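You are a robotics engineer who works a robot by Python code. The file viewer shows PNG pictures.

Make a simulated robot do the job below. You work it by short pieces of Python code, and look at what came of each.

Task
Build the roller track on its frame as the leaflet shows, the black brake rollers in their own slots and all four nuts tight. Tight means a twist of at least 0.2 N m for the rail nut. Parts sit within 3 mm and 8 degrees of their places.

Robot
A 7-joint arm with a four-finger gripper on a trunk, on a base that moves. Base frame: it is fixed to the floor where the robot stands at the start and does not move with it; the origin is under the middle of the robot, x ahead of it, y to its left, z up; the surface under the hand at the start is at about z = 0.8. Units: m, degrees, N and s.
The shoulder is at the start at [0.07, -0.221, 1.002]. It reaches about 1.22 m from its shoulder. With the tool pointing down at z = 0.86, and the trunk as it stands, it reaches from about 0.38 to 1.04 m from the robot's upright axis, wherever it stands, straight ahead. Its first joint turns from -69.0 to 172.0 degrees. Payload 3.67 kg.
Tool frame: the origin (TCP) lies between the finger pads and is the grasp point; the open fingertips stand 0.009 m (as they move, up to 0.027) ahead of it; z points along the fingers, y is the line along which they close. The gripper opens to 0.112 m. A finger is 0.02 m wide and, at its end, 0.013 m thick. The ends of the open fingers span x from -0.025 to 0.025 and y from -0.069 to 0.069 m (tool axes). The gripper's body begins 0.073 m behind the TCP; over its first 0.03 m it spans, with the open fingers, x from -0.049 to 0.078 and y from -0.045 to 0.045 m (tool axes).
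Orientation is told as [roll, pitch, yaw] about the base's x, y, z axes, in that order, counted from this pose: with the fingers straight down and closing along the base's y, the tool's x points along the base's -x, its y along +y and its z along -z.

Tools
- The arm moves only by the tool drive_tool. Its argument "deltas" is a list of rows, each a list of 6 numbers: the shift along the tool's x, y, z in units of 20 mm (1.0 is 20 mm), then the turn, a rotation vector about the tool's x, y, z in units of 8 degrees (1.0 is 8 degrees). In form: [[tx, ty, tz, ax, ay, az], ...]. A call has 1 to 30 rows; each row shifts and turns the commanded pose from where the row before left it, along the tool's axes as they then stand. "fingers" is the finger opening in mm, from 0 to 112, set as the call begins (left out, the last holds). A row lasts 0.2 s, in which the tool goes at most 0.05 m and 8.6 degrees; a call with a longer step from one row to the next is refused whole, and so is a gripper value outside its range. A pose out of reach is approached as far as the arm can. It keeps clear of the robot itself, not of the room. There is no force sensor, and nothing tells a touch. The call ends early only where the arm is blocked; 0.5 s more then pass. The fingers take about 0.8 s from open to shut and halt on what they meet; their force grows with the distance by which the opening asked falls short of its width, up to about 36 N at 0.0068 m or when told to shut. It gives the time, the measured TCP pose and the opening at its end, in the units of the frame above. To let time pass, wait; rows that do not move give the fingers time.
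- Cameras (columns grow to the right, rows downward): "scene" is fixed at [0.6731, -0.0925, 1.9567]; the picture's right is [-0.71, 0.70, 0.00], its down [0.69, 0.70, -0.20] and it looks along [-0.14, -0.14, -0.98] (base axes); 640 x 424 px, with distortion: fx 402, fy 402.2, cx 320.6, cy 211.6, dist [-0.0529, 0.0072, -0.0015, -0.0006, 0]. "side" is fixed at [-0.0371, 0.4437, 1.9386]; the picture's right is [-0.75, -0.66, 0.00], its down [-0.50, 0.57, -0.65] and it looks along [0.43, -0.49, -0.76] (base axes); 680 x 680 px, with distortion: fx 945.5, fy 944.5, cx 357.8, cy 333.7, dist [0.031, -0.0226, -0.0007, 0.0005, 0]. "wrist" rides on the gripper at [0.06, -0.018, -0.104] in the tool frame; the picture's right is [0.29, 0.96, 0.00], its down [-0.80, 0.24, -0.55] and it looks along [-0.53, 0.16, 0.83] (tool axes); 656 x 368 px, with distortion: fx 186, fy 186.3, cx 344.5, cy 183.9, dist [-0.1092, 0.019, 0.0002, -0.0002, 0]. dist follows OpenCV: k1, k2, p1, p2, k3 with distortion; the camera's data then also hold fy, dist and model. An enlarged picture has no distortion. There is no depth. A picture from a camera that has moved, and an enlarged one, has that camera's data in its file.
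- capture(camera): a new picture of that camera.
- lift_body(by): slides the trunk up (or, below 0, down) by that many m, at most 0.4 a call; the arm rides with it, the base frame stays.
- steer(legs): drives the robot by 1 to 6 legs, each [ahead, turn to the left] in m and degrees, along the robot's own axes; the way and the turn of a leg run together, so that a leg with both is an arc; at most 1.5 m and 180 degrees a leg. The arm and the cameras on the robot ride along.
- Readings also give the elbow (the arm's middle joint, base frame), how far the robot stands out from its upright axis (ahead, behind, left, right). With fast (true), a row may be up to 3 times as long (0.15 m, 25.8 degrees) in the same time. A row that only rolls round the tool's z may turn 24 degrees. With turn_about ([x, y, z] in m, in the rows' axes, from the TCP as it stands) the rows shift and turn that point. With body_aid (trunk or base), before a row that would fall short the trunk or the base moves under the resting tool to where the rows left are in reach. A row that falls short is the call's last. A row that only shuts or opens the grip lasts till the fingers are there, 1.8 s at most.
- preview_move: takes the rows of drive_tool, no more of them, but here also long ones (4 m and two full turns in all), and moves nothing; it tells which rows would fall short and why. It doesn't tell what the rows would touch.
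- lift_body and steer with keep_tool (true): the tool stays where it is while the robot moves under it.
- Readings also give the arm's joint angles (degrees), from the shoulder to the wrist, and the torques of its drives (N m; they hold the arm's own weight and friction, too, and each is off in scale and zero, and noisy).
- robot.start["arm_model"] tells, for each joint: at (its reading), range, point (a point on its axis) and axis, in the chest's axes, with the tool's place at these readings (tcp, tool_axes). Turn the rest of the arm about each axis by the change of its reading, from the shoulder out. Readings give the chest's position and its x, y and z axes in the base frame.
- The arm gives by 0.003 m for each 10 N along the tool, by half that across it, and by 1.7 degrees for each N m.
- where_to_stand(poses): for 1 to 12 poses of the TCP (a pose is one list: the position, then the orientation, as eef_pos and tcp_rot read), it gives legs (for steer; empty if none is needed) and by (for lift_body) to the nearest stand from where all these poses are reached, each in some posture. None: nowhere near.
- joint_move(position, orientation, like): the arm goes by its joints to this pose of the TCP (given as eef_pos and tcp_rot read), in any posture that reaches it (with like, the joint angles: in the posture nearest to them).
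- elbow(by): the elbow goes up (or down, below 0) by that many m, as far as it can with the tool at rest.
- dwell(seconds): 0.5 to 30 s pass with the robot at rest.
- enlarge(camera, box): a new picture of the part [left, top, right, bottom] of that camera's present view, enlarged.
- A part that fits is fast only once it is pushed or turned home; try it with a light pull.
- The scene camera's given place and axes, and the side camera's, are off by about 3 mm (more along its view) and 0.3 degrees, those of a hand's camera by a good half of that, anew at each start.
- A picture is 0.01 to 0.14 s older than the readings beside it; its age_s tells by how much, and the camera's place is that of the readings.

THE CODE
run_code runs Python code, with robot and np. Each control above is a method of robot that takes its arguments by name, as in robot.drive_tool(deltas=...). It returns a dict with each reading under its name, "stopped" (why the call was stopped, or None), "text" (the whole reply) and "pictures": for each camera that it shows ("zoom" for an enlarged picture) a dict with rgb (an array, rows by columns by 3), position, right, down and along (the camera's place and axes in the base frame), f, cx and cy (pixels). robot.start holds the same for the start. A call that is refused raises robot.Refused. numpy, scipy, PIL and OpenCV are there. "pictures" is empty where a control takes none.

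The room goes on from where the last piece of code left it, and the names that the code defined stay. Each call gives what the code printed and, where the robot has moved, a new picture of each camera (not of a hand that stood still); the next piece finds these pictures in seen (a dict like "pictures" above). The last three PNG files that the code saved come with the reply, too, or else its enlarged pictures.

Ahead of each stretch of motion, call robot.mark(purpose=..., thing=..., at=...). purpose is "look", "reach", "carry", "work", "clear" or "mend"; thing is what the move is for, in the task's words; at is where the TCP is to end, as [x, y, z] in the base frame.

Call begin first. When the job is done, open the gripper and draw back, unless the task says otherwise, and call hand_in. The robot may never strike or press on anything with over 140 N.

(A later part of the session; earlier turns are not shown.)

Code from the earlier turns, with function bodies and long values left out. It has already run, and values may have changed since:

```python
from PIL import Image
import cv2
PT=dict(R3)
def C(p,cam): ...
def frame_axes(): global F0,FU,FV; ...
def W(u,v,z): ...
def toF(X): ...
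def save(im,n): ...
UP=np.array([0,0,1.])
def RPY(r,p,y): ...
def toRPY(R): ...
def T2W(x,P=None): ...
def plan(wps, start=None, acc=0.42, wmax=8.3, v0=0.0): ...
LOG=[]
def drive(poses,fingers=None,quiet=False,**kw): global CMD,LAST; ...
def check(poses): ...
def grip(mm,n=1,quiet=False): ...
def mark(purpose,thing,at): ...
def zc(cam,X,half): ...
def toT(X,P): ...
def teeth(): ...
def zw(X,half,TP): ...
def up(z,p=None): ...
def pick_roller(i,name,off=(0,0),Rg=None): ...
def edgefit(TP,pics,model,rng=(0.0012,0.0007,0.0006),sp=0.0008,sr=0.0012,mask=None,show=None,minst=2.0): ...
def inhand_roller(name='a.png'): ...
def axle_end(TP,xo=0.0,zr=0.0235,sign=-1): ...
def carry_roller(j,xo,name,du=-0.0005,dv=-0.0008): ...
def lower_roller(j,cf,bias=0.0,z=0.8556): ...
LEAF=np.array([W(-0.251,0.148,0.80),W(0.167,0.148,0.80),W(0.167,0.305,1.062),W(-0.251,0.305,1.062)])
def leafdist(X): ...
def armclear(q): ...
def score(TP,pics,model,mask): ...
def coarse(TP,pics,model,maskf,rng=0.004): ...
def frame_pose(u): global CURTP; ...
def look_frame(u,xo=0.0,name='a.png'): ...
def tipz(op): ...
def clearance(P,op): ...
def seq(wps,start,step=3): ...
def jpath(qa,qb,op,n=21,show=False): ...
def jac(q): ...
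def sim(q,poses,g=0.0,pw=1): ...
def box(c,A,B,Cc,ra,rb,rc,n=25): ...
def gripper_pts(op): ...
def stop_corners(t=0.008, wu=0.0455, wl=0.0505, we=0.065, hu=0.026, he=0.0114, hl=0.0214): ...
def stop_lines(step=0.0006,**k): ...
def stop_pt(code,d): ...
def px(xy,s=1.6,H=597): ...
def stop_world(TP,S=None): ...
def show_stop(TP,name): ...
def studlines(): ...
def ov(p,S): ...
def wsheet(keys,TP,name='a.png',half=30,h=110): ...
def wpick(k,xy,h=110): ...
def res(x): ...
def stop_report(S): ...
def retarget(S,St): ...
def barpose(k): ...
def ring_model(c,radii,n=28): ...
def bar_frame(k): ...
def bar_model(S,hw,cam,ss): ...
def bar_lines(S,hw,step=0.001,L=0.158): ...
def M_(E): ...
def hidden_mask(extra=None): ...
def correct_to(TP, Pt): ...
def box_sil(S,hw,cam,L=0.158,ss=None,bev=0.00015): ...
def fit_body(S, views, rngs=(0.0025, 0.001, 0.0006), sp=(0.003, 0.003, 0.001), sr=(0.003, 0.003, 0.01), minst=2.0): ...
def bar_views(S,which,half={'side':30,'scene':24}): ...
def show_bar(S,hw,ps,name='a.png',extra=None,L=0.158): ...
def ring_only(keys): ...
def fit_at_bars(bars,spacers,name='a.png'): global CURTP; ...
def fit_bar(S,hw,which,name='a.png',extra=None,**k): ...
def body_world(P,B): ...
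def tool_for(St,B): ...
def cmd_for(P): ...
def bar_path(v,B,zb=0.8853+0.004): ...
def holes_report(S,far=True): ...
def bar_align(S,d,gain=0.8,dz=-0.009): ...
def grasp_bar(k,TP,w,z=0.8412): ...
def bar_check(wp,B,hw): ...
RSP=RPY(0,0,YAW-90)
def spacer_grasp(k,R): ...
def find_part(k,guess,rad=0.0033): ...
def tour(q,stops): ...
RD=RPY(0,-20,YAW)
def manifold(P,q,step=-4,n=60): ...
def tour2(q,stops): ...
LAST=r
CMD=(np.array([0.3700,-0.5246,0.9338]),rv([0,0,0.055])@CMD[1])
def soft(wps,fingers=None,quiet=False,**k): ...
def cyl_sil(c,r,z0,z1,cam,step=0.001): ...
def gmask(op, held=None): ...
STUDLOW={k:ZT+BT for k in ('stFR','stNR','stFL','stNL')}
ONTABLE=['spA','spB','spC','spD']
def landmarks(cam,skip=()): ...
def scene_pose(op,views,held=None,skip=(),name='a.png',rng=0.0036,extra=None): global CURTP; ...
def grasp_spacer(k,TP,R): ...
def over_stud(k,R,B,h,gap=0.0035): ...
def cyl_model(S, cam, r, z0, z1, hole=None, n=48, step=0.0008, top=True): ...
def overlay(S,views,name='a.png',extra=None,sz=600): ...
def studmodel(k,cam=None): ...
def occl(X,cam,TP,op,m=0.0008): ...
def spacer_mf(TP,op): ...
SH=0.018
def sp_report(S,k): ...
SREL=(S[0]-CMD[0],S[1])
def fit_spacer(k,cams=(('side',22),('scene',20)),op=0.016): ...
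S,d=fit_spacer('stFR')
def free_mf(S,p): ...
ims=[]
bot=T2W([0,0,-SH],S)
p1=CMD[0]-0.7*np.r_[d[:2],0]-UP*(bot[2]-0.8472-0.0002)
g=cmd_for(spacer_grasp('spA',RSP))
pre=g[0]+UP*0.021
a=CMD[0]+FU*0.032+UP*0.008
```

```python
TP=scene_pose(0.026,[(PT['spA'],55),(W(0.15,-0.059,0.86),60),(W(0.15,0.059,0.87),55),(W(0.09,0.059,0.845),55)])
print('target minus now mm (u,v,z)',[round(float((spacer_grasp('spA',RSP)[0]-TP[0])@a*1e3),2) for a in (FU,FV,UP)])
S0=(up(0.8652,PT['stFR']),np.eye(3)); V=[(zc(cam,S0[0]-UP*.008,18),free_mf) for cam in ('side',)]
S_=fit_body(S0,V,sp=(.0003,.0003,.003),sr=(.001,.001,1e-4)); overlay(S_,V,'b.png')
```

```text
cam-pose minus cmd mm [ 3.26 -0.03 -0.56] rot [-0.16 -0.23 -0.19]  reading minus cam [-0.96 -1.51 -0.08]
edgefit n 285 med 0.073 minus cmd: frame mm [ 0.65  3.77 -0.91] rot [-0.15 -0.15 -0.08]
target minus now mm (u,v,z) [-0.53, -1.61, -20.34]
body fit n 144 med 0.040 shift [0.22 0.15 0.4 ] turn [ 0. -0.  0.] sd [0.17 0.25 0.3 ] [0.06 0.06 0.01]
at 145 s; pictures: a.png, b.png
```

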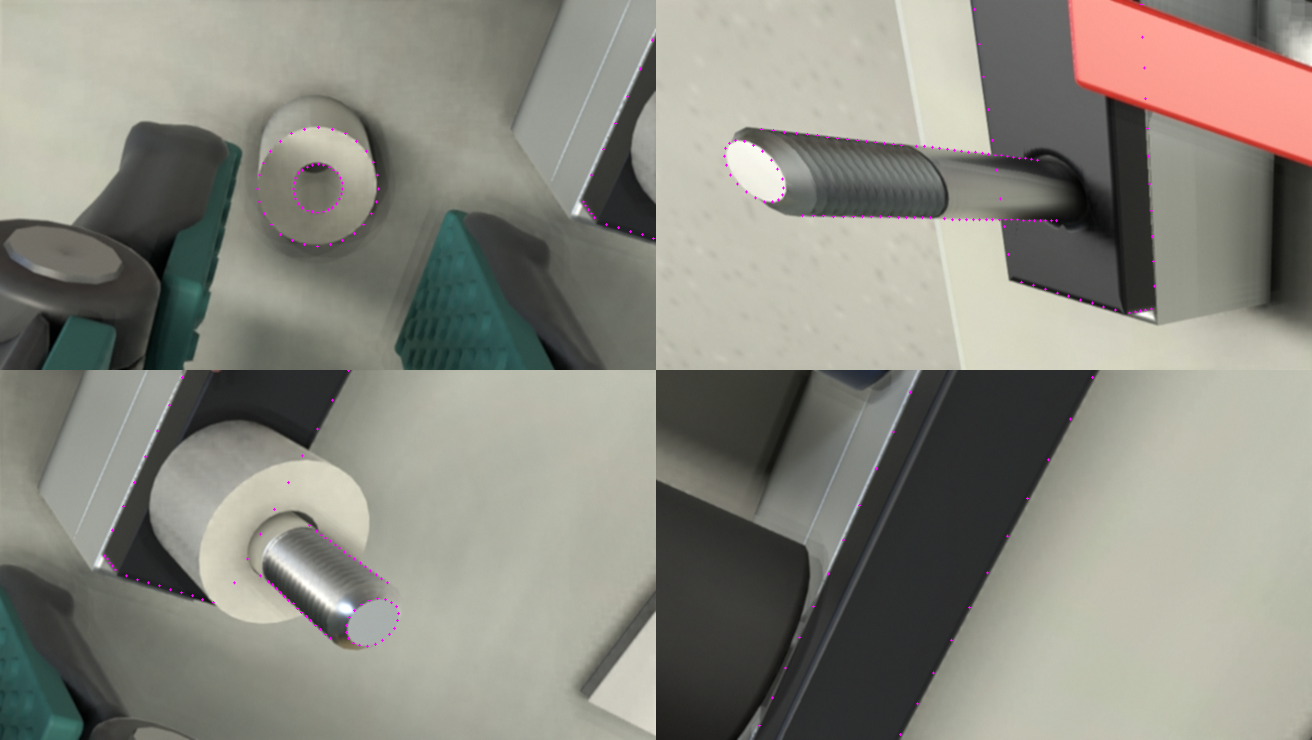

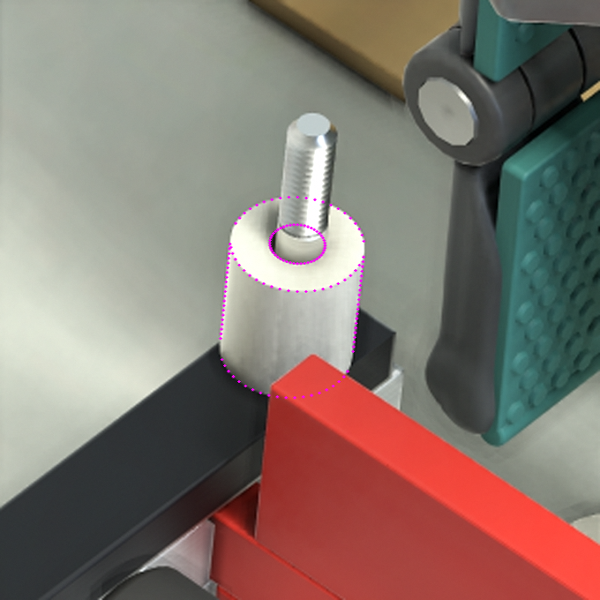

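```python
mark('reach','white spacer',correct_to(TP,spacer_grasp('spA',RSP))[0])
r=grasp_spacer('spA',TP,RSP)
assert 0.0145<r['opening']<0.0175
ONTABLE.remove('spA')
SREL=(PT['spA']-CMD[0],np.eye(3))
tgt=PT['stNR']+UP*(0.003+SH)-SREL[0]
mark('carry','white spacer',tgt-UP*0.041)
soft([(CMD[0]+UP*0.06+FU*0.002-FV*0.012,None,0.025,0.025),(tgt+UP*0.012+FU*0.006+FV*0.012,None,0.014,0.03),(tgt,None,0,0.008)])
```

```text
t 146.7 pos [ 0.5241 -0.5086  0.8385] err mm [0.7 0.3 1.3] rot err [-0.05 -0.16 -0.11] open 0.0157 stopped None
   q [130.3, 81.7, 43.4, 116.5, -88.1, -81.6, 126.2] tau [19.79, -26.01, 19.87, -1.8, -0.07, 0.16, 0.09]
t 148.7 pos [ 0.4419 -0.4786  0.9262] err mm [ 1.3 -0.4  0. ] rot err [-0.05 -0.16 -0.11] open 0.0157 stopped None
   q [140.3, 90.4, 48.4, 127.8, -84.9, -97.0, 131.6] tau [14.47, -30.65, 18.76, -2.3, 0.03, 0.15, 0.2]
at 149 s; pictures: scene, wrist, side
```

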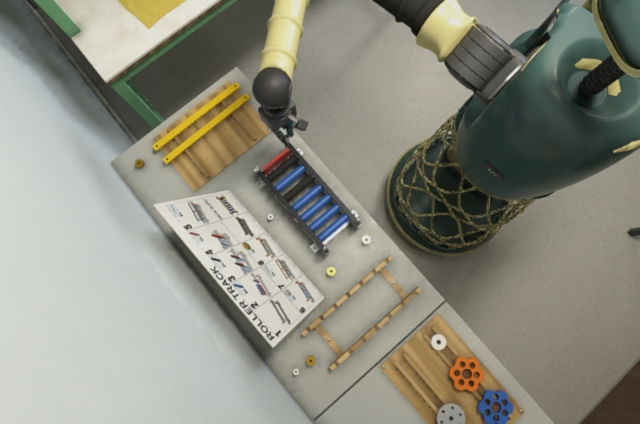

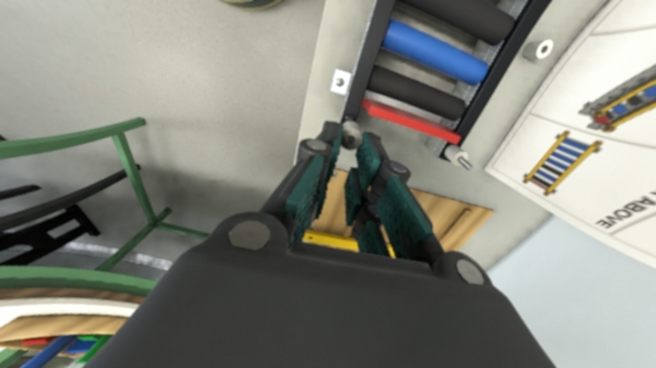

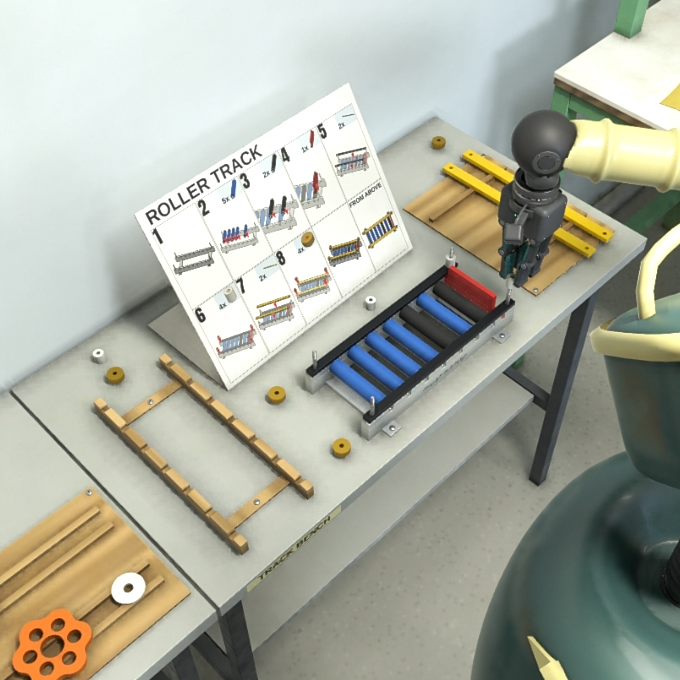

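```python
S,d=fit_spacer('stNR')
```

```text
body fit n 191 med 0.064 shift [-0.29 -0.33 -0.71] turn [-0.12 -0.14  0.  ] sd [0.06 0.08 0.11] [0.34 0.38 0.01]
bottom minus stud tip (u,v,z) mm [ 0.39 -0.22  2.29] axis [-0.0025  0.0022  1.    ] bottom z 0.8876
at 149 s; pictures: a.png
```

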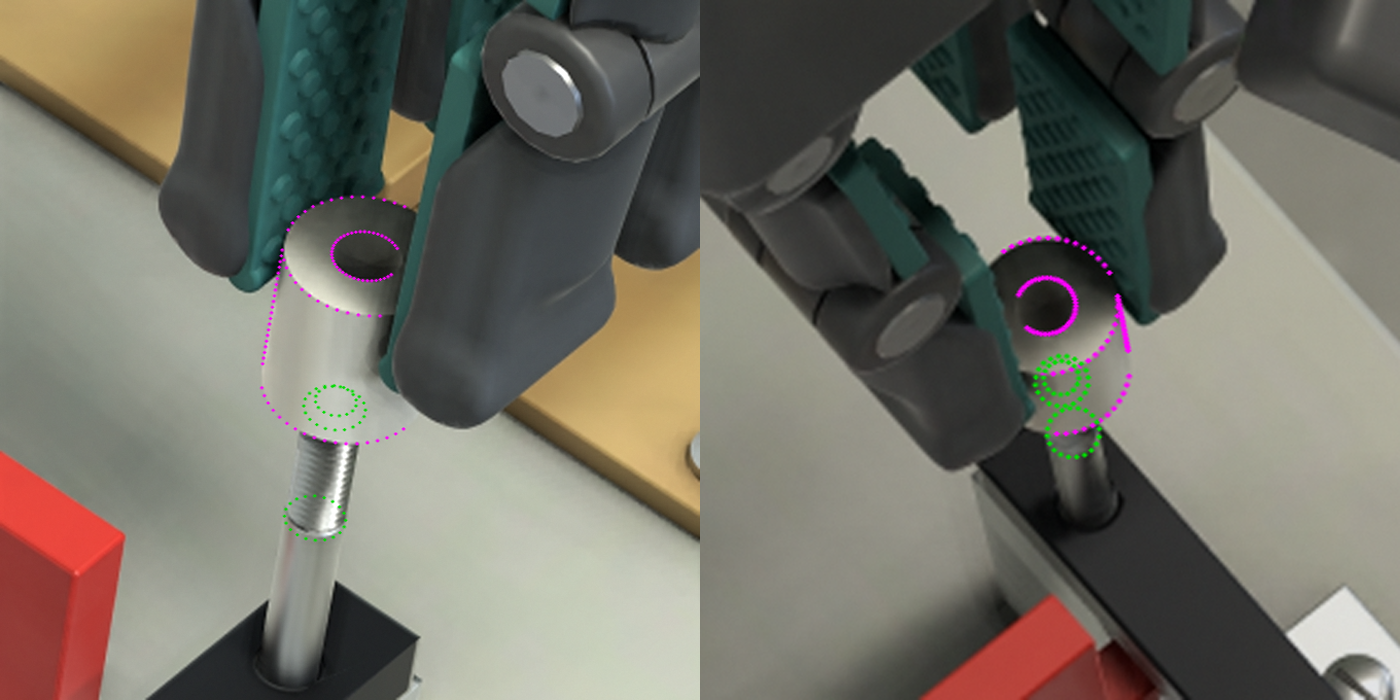

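```python
def seat_spacer(S,d):
    global SREL
    SREL=(S[0]-CMD[0],S[1]); bot=T2W([0,0,-SH],S); p0=CMD[0]-np.r_[d[:2],0]; p1=p0-UP*(bot[2]-0.8472-0.0002)
    mark('carry','white spacer',p1)
    return soft([(p0-UP*0.0008,None,0.0005,0.003),(p0-UP*0.007,None,0.002,0.003),(p1+UP*0.004,None,0.002,0.008),(p1,None,0,0.003)])
r=seat_spacer(S,d)
```

```text
t 150.5 pos [ 0.443  -0.4789  0.8858] err mm [ 2.1 -1.1 -0.2] rot err [-0.06 -0.36 -0.11] open 0.0157 stopped None
   q [138.0, 91.1, 45.9, 128.3, -88.3, -93.3, 131.5] tau [14.08, -28.6, 18.57, -0.21, 0.28, -0.22, 0.19]
at 151 s; pictures: scene, wrist, side
```

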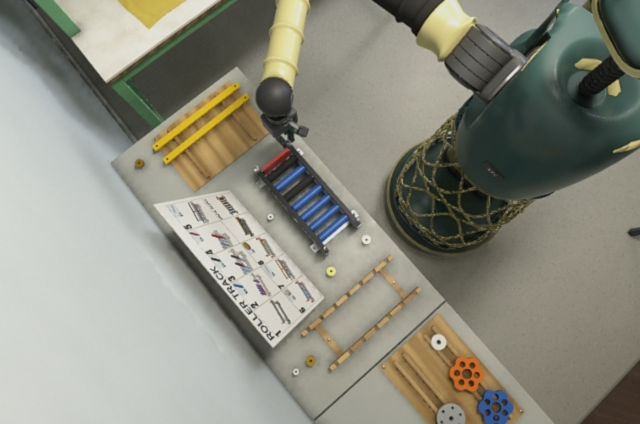

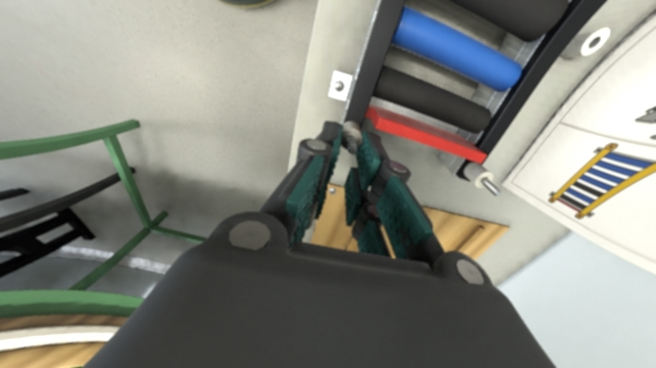

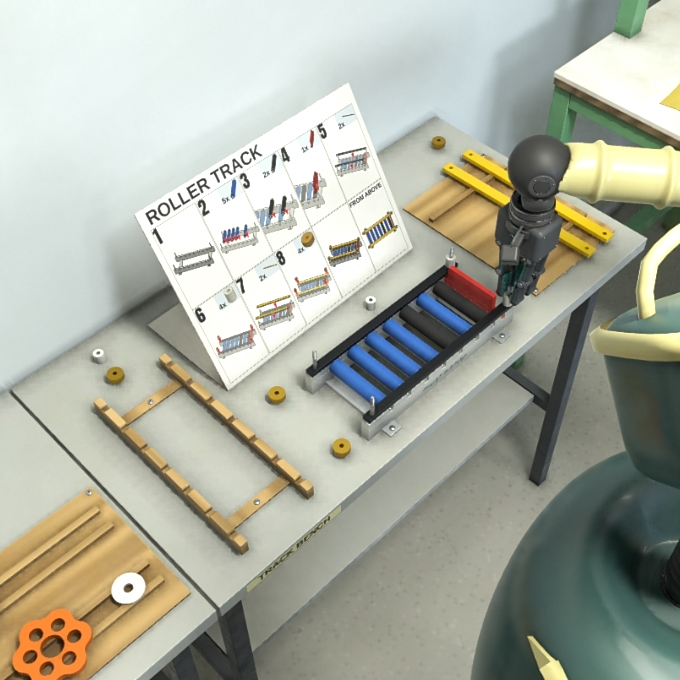

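```python
S,d=fit_spacer('stNR')
XS=0.016
g=cmd_for(spacer_grasp('spC',RSP)); pre=g[0]+UP*0.021
wps=[(CMD[0]+UP*0.048,None,(0.012,0.03),0.016),(up(0.925,pre)-FV*0.008,g[1],0.04,0.04),(pre+UP*0.015,g[1],0.006,0.016),(pre,g[1],0,0.008)]
ps_=plan(wps,acc=0.28); Q=sim(LAST['joint angles'],ps_,0.03,3)
for P,q in zip(ps_,Q): print(np.round(toF(P[0]),3),clearance(P,0.026),'arm %.3f'%armclear(q),np.round(q))
print(check(ps_))
```

```text
body fit n 203 med 0.080 shift [-0.29 -0.06  0.27] turn [-0.24 -0.18  0.  ] sd [0.06 0.08 0.11] [0.34 0.39 0.01]
bottom minus stud tip (u,v,z) mm [  0.11  -0.27 -37.61] axis [-0.0032  0.0042  1.    ] bottom z 0.8477
[ 0.167 -0.063  0.892] low 0.865 leaf 0.196 wall 0.391 arm 0.268 [137.  91.  48. 128. -87. -94. 131.]
[ 0.167 -0.063  0.908] low 0.880 leaf 0.202 wall 0.391 arm 0.276 [137.  91.  50. 128. -86. -96. 131.]
[ 0.167 -0.063  0.923] low 0.896 leaf 0.208 wall 0.391 arm 0.284 [137.  90.  52. 128. -85. -97. 131.]
[ 0.155 -0.047  0.933] low 0.906 leaf 0.200 wall 0.376 arm 0.275 [135.  87.  53. 127. -83. -95. 133.]
[ 0.134 -0.019  0.932] low 0.905 leaf 0.175 wall 0.348 arm 0.251 [133.  82.  53. 124. -82. -92. 134.]
[0.11  0.012 0.93 ] low 0.903 leaf 0.147 wall 0.317 arm 0.223 [131.  76.  53. 121. -81. -88. 136.]
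[0.087 0.043 0.928] low 0.901 leaf 0.120 wall 0.286 arm 0.196 [129.  71.  53. 118. -79. -85. 136.]
[0.063 0.074 0.927] low 0.900 leaf 0.092 wall 0.255 arm 0.168 [127.  66.  54. 115. -78. -82. 137.]
[0.045 0.098 0.918] low 0.891 leaf 0.067 wall 0.230 arm 0.143 [125.  62.  54. 112. -77. -80. 137.]
[0.04  0.108 0.901] low 0.874 leaf 0.050 wall 0.221 arm 0.126 [123.  61.  53. 111. -78. -78. 137.]
[0.04  0.11  0.886] low 0.859 leaf 0.040 wall 0.218 arm 0.116 [122.  61.  52. 111. -78. -76. 137.]
[0.04  0.112 0.872] low 0.845 leaf 0.031 wall 0.216 arm 0.107 [122.  60.  51. 110. -79. -75. 137.]
[0.04  0.112 0.863] low 0.836 leaf 0.027 wall 0.216 arm 0.103 [121.  60.  51. 110. -79. -74. 137.]
[0.04  0.112 0.858] low 0.831 leaf 0.024 wall 0.216 arm 0.100 [121.  60.  50. 110. -79. -74. 137.]
every row is in reach
at 151 s; pictures: scene, wrist, side, a.png
```

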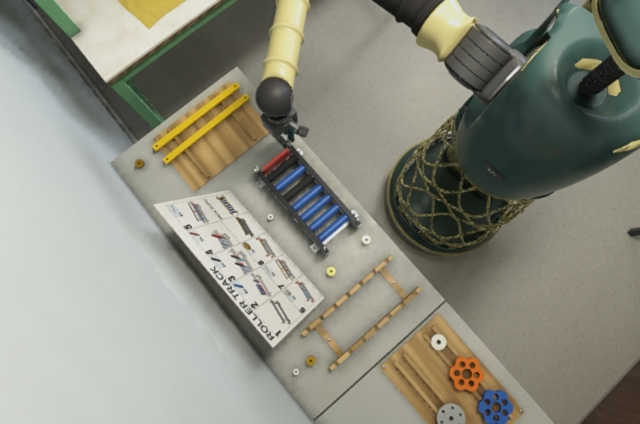

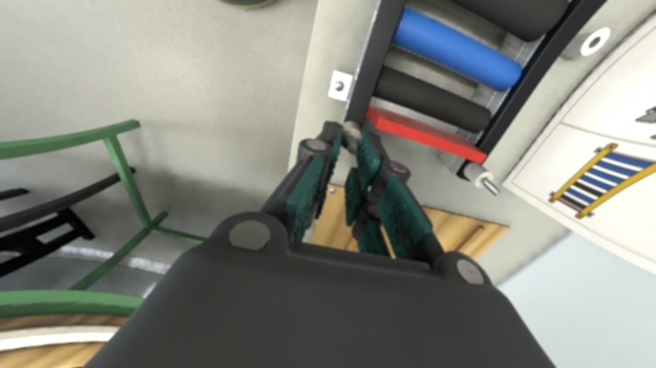

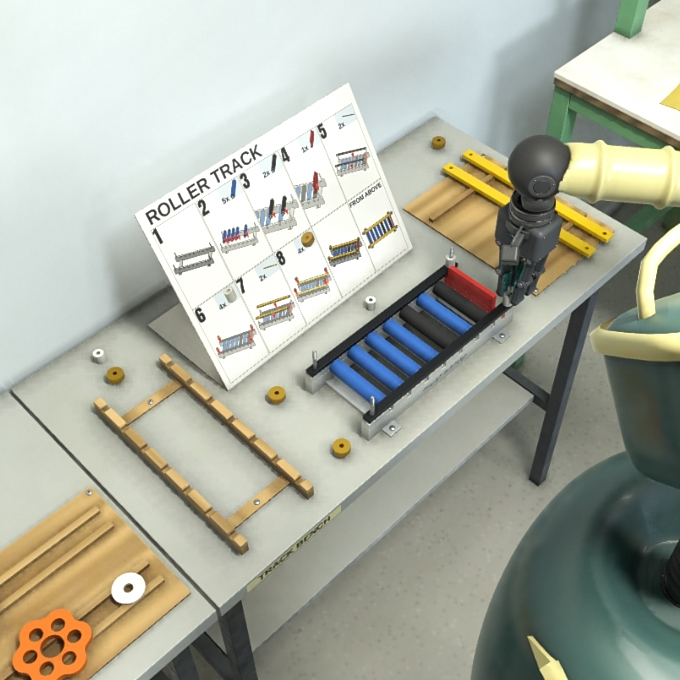

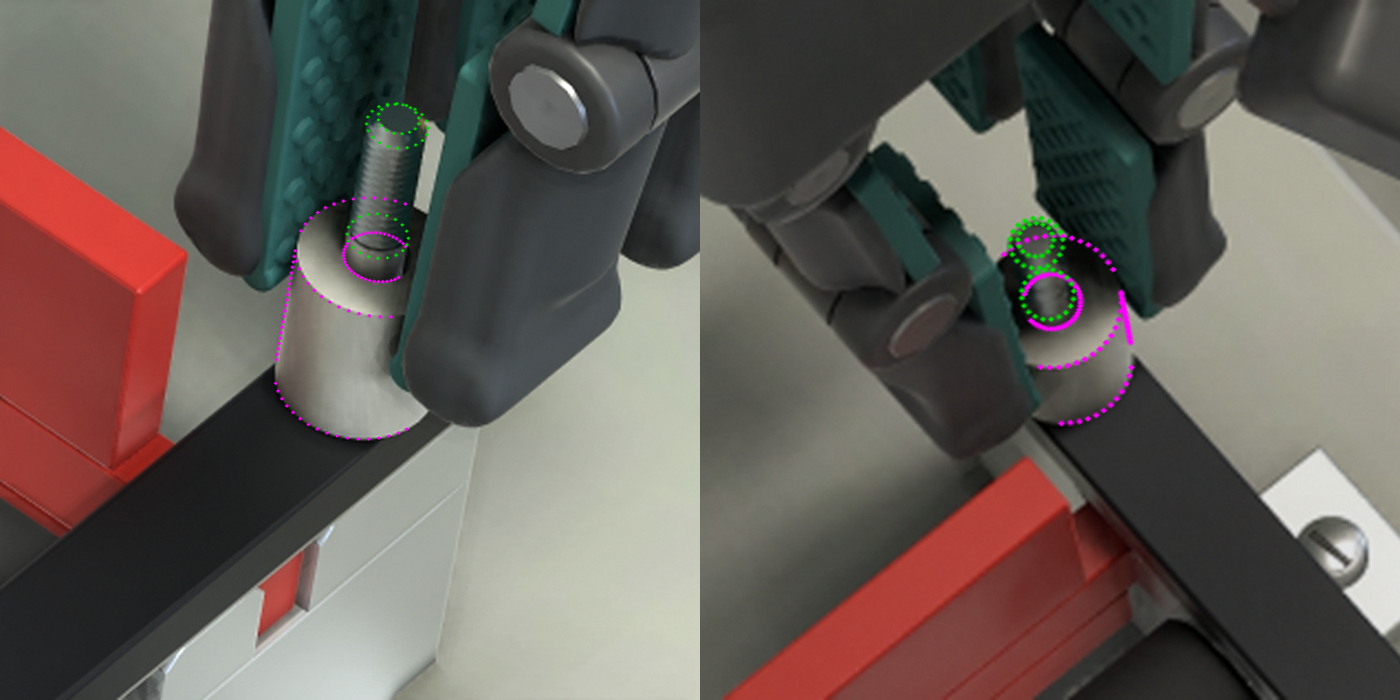

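```python
STUDLOW['stNR']=0.8652
mark('clear','white spacer',CMD[0]+UP*0.045)
grip(26,quiet=True)
drive(ps_[:3],quiet=True) if False else None
mark('reach','white spacer',g[0])
r=soft(wps)
```

```text
t 154.4 pos [ 0.6252 -0.3624  0.8568] err mm [ 1.3  0.  -1. ] rot err [-0.03 -0.22  0.34] open 0.0256 stopped None
   q [122.0, 59.5, 48.9, 110.5, -79.4, -72.8, 137.1] tau [33.67, -15.36, 20.06, -4.27, -0.04, 0.13, 0.12]
at 154 s; pictures: scene, wrist, side
```

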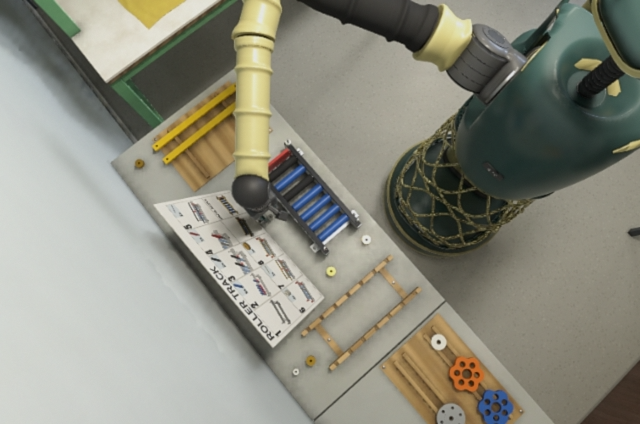

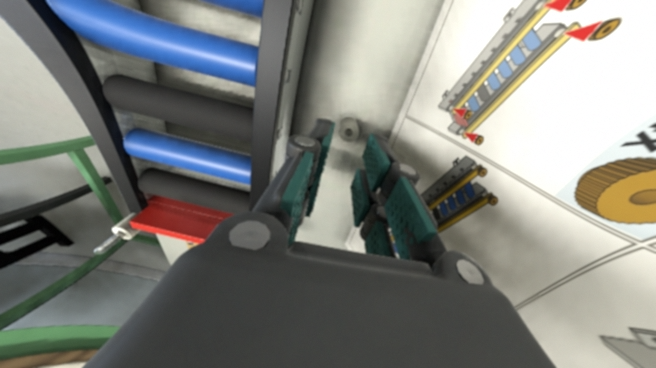

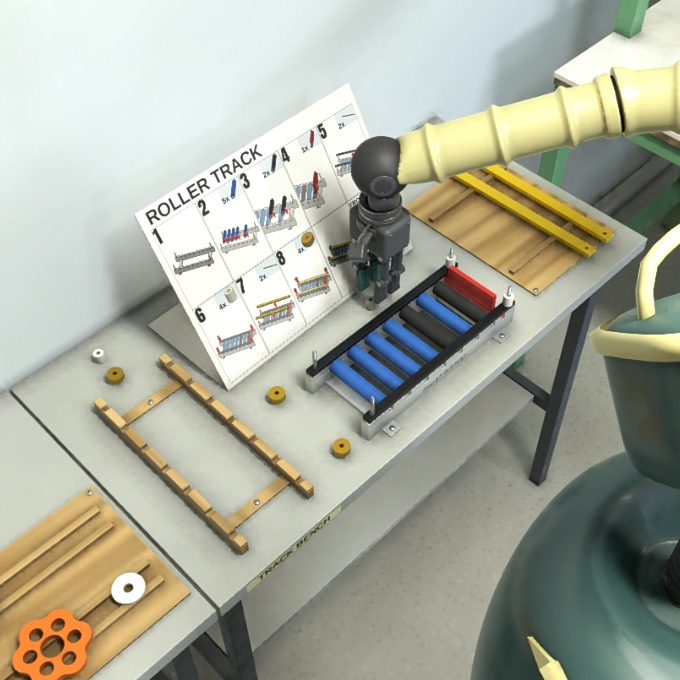

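```python
TP=scene_pose(0.026,[(PT['spC'],55),(W(0.03,0.059,0.845),60),(W(-0.02,0.059,0.845),55),(W(0.05,-0.059,0.845),55)])
print('target minus now mm (u,v,z)',[round(float((spacer_grasp('spC',RSP)[0]-TP[0])@a*1e3),2) for a in (FU,FV,UP)])
# which hand yaw lets both fixed cameras see the spacer over the near left stud?
for yaw in (-93.8,-78,-63,-48,-33):
    R=RPY(0,0,yaw); P=(PT['stNL']+UP*0.021-R@np.array([XS,0,0.0193]),R); Sx=(PT['stNL']+UP*0.021,np.eye(3)); o=[]
    for cam in ('side','scene'):
        p=C(seen[cam],cam); o.append(len(spacer_mf(P,0.016)(Sx,p)[0])); o.append(np.round(toT(p['position'],P)/np.linalg.norm(toT(p['position'],P)),2))
    print(yaw,o)
```

```text
cam-pose minus cmd mm [ 1.62 -0.84 -1.05] rot [-0.06 -0.26  0.25]  reading minus cam [-0.28  0.87  0.04]
edgefit n 124 med 0.120 minus cmd: frame mm [ 0.64  3.44 -0.84] rot [-0.02 -0.23  0.24]
target minus now mm (u,v,z) [-0.25, -0.48, -20.74]
-93.8 [70, array([ 0.45, -0.42, -0.79]), 43, array([ 0.09,  0.19, -0.98])]
-78 [99, array([ 0.55, -0.28, -0.78]), 14, array([ 0.04,  0.21, -0.98])]
-63 [120, array([ 0.61, -0.13, -0.78]), 14, array([-0.02,  0.2 , -0.98])]
-48 [152, array([ 0.62,  0.02, -0.78]), 39, array([-0.07,  0.19, -0.98])]
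-33 [116, array([ 0.59,  0.18, -0.78]), 73, array([-0.11,  0.16, -0.98])]
at 154 s; pictures: a.png
```

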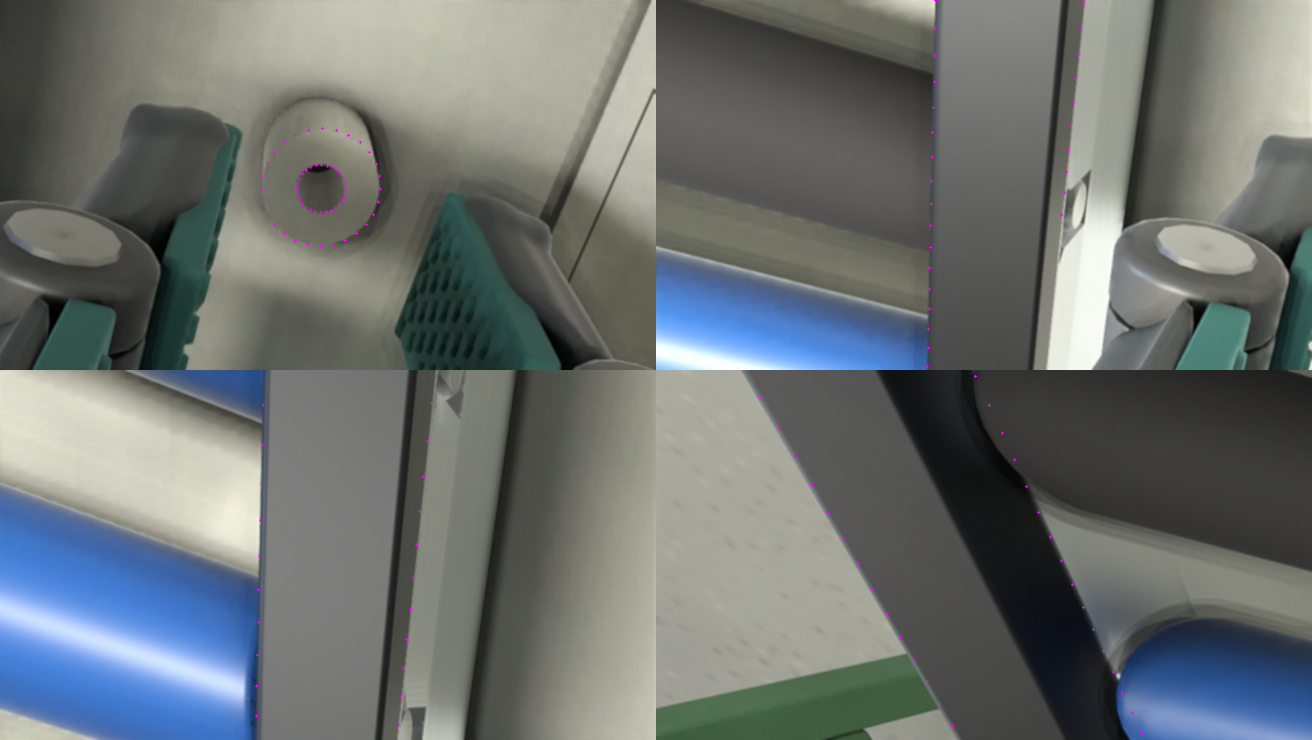

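```python
mark('reach','white spacer',correct_to(TP,spacer_grasp('spC',RSP))[0])
r=grasp_spacer('spC',TP,RSP)
assert 0.0145<r['opening']<0.0175
ONTABLE.remove('spC')
RC=RPY(0,0,-48.0); B=(np.array([XS,0,0.0193]),)
g=cmd_for(over_stud('stNL',RC,B,SH,0.0035)); SREL=(PT['stNL']+UP*(SH+0.0035)-g[0],np.eye(3))
mark('carry','white spacer',g[0]-UP*0.041)
r=soft([(CMD[0]+UP*0.085-FV*0.006,None,(0.03,0.04),0.025),(g[0]+UP*0.016,g[1],(0.03,0.01),0.04),(g[0],g[1],0,0.008)])
```

```text
t 157.1 pos [ 0.6239 -0.3622  0.8364] err mm [ 0.5 -0.1 -0.7] rot err [-0.11 -0.12  0.1 ] open 0.0156 stopped None
   q [120.4, 59.1, 48.7, 110.4, -80.3, -71.7, 138.0] tau [33.02, -15.08, 18.98, -3.45, -0.1, 0.09, 0.15]
t 160.0 pos [ 0.472  -0.1736  0.9251] err mm [-0.8 -1.  -1.7] rot err [0.07 0.12 0.18] open 0.0156 stopped None
   q [126.1, 51.1, 58.2, 132.5, -74.8, -73.9, 121.0] tau [29.61, -13.0, 17.03, -5.03, -0.16, 0.12, 0.22]
at 160 s; pictures: scene, wrist, side
```

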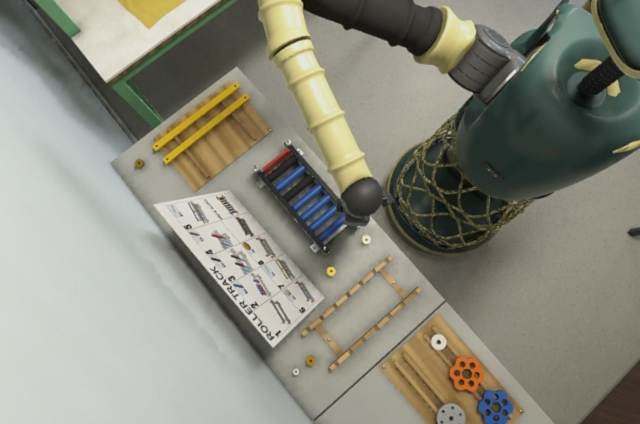

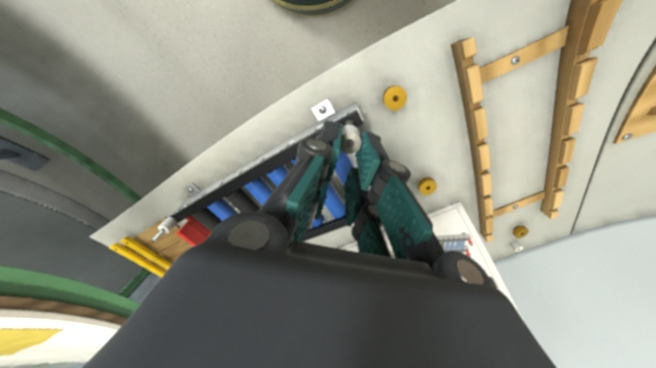

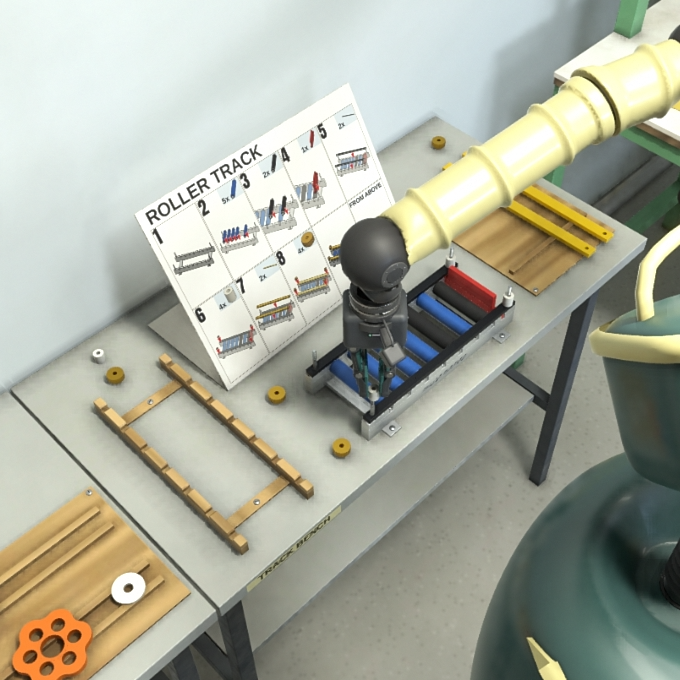

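```python
def held_cyl(x,r,z0,z1): return [[x+r*np.cos(a),r*np.sin(a),z] for a in np.linspace(0,6.28,16) for z in (z0,z1)]
TP=scene_pose(0.016,[(W(-0.14,-0.059,0.85),55),(PT['nutC'],45),(PT['nutB'],45),(W(-0.05,-0.059,0.845),60)],held=held_cyl(XS,0.009,0.018,0.038),name='b.png')
def fit_spacer_w(k,TP,cams=(('side',22),),op=0.016,S0=None):
    S0=S0 or (CMD[0]+SREL[0],np.eye(3)); c=S0[0]-UP*0.012
    mf=spacer_mf(TP,op); V=[(zc(cam,c,h),mf) for cam,h in cams]+[(zw(c,55,TP),mf)]
    S=fit_body(S0,V,sp=(.003,.003,.002),sr=(.01,.01,1e-4)); overlay(S,V,extra=studmodel(k),sz=700); d=sp_report(S,k); print('in tool',np.round(toT(S[0],TP)*1e3,2)); return S,d
S,d=fit_spacer_w('stNL',TP)
```

```text
cam-pose minus cmd mm [ 0.62  0.82 -1.43] rot [-0.    0.03  0.06]  reading minus cam [-1.41 -1.82 -0.27]
edgefit n 124 med 0.069 minus cmd: frame mm [ 0.36  1.35 -1.48] rot [0.04 0.05 0.11]
body fit n 259 med 0.062 shift [-1.69 -0.4   0.01] turn [0.34 0.05 0.  ] sd [0.07 0.07 0.15] [0.26 0.29 0.01]
bottom minus stud tip (u,v,z) mm [ 0.4  -1.68  3.51] axis [ 0.0009 -0.0059  1.    ] bottom z 0.8888
in tool [15.33 -0.3  18.58]
at 160 s; pictures: b.png, a.png
```

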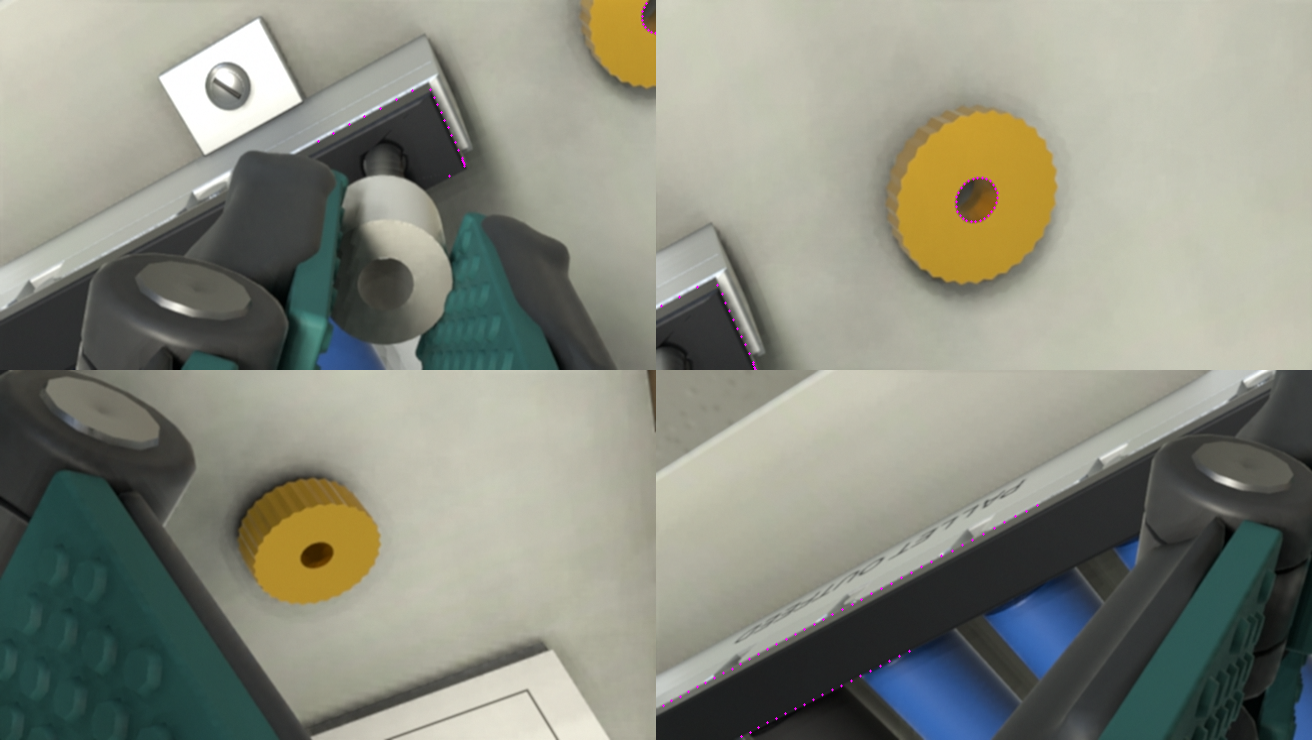

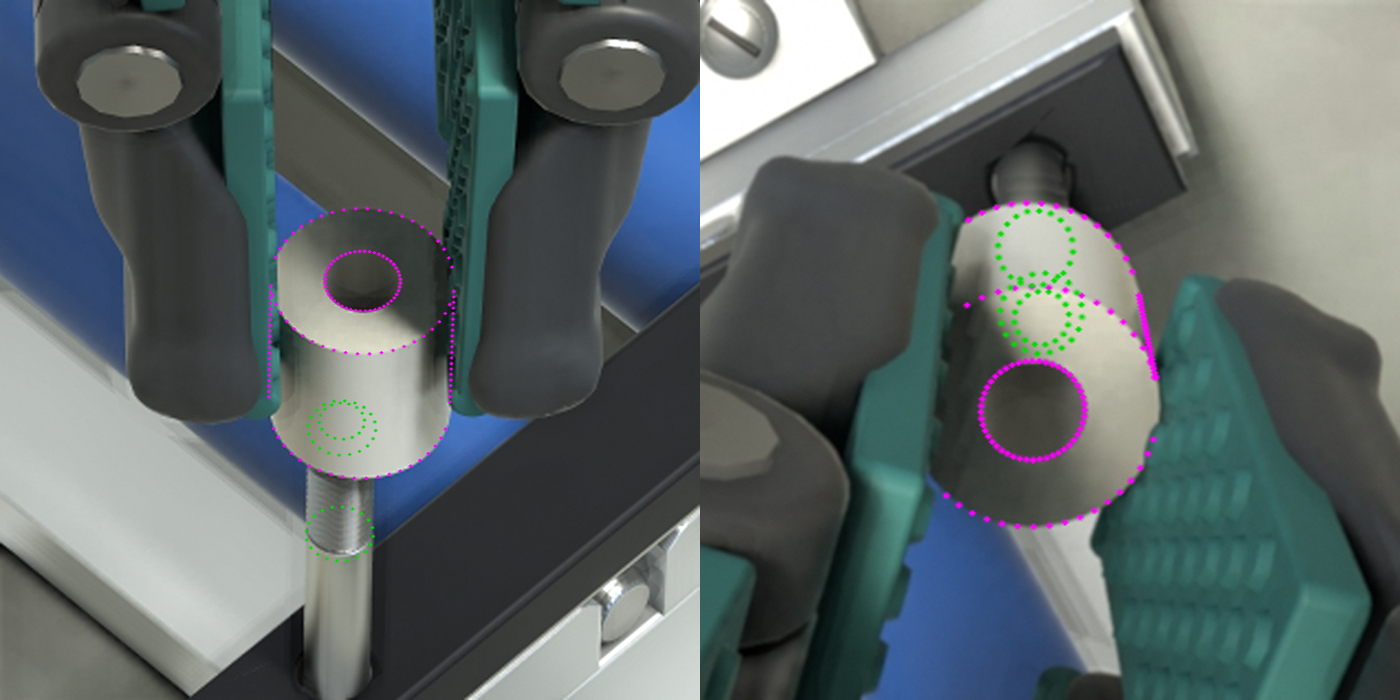

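```python
def seat_spacer(S,d):
    global SREL
    SREL=(S[0]-CMD[0],S[1]); bot=T2W([0,0,-SH],S); p0=CMD[0]-np.r_[d[:2],0]; p1=p0-UP*(bot[2]-0.8472-0.0001)
    mark('carry','white spacer',p1)
    return soft([(p0-UP*max(0.0005,d[2]-0.0018),None,0.0005,0.0025),(p0-UP*(d[2]+0.004),None,0.002,0.003),(p1+UP*0.004,None,0.002,0.008),(p1,None,0,0.003)])
r=seat_spacer(S,d)
```

```text
t 162.1 pos [ 0.4742 -0.1724  0.8852] err mm [-0.3 -0.1 -0.1] rot err [-0.14  0.06  0.18] open 0.0154 stopped None
   q [123.1, 50.1, 55.9, 132.8, -79.2, -71.0, 122.5] tau [30.69, -11.36, 17.12, -3.22, 0.15, 0.59, 0.18]
at 162 s; pictures: scene, wrist, side
```

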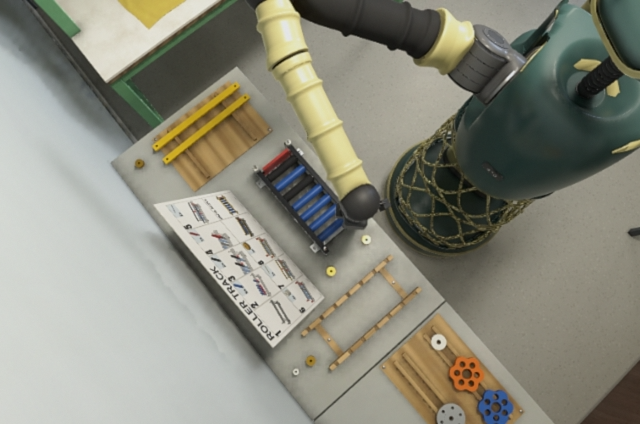

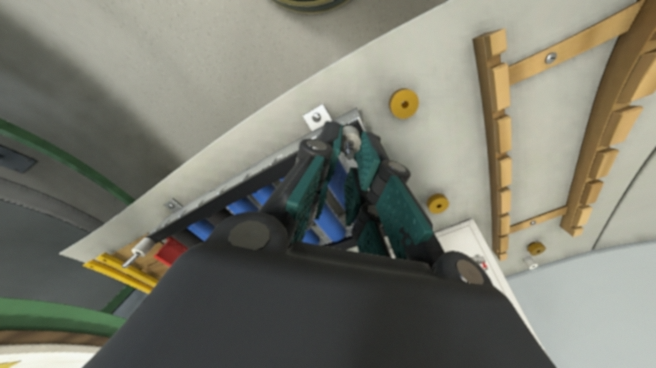

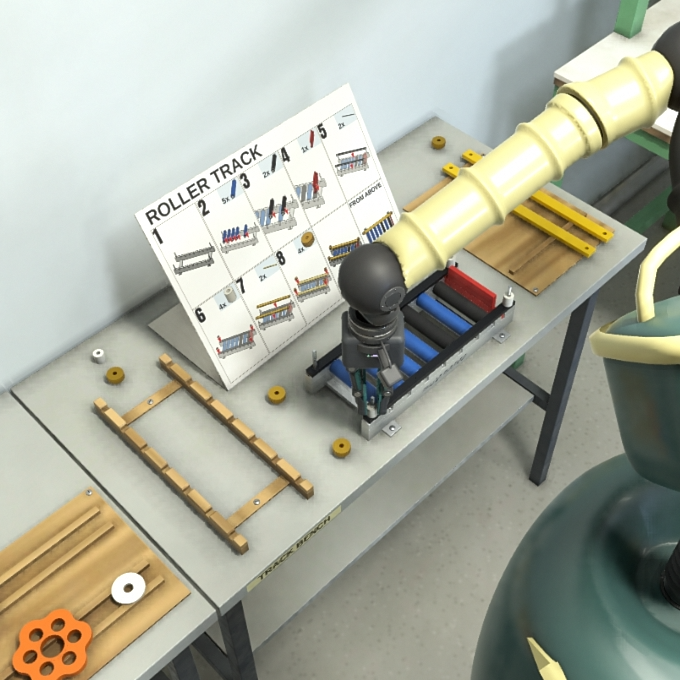

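```python
S,d=fit_spacer_w('stNL',(CMD[0]+(TP[0]-LOG[-2][0][0]),TP[1]))
print(LAST['text'])
print('LEAF',np.round(LEAF,3),[np.round(toF(x),3) for x in LEAF])
print(toRPY(RD))
gD=cmd_for(spacer_grasp('spD',RD)); print(gD[0],toF(gD[0]),clearance(spacer_grasp('spD',RD),0.026))
```

```text
body fit n 243 med 0.094 shift [ 0.85 -0.46 -0.98] turn [-0.4  -0.48  0.  ] sd [0.09 0.07 0.18] [0.28 0.31 0.01]
bottom minus stud tip (u,v,z) mm [  0.62   1.06 -38.97] axis [-0.0083  0.0071  0.9999] bottom z 0.8463
in tool [14.41  0.02 19.55]
clock: 162.1
eef_pos: [0.4742, -0.1724, 0.8852]
tcp_rot: [-0.2, 0.1, -47.9]
opening: 0.0154
joint angles: [123.1, 50.1, 55.9, 132.8, -79.2, -71.0, 122.5]
joint torques: [30.69, -11.36, 17.12, -3.22, 0.15, 0.59, 0.18]
elbow: [0.3203, -0.6013, 1.2582]
joints allow a turn about the tool's z of: [50.0, -290.0]
trunk travel left (down, up): [-0.529, 0.311]
robot x, y, heading: [-0.0563, -0.0022, -0.1]
stands out: [0.59, 0.28, 0.3, 0.694]
chest position: [-0.0595, -0.0009, 1.0799]
chest axes: [[1.0, 0.0001, -0.0002], [-0.0001, 1.0, 0.0008], [0.0002, -0.0008, 1.0]]
LEAF [[ 0.679 -0.074  0.8  ]
 [ 0.651 -0.492  0.8  ]
 [ 0.808 -0.502  1.062]
 [ 0.835 -0.085  1.062]] [array([-0.251,  0.148,  0.8  ]), array([0.167, 0.148, 0.8  ]), array([0.167, 0.305, 1.062]), array([-0.251,  0.305,  1.062])]
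[  0.     -20.      -3.7626]
[0.875  0.0121 0.8417] [-0.3503  0.3383  0.8417] low 0.807 leaf 0.048 wall 0.008
at 162 s; pictures: a.png
```

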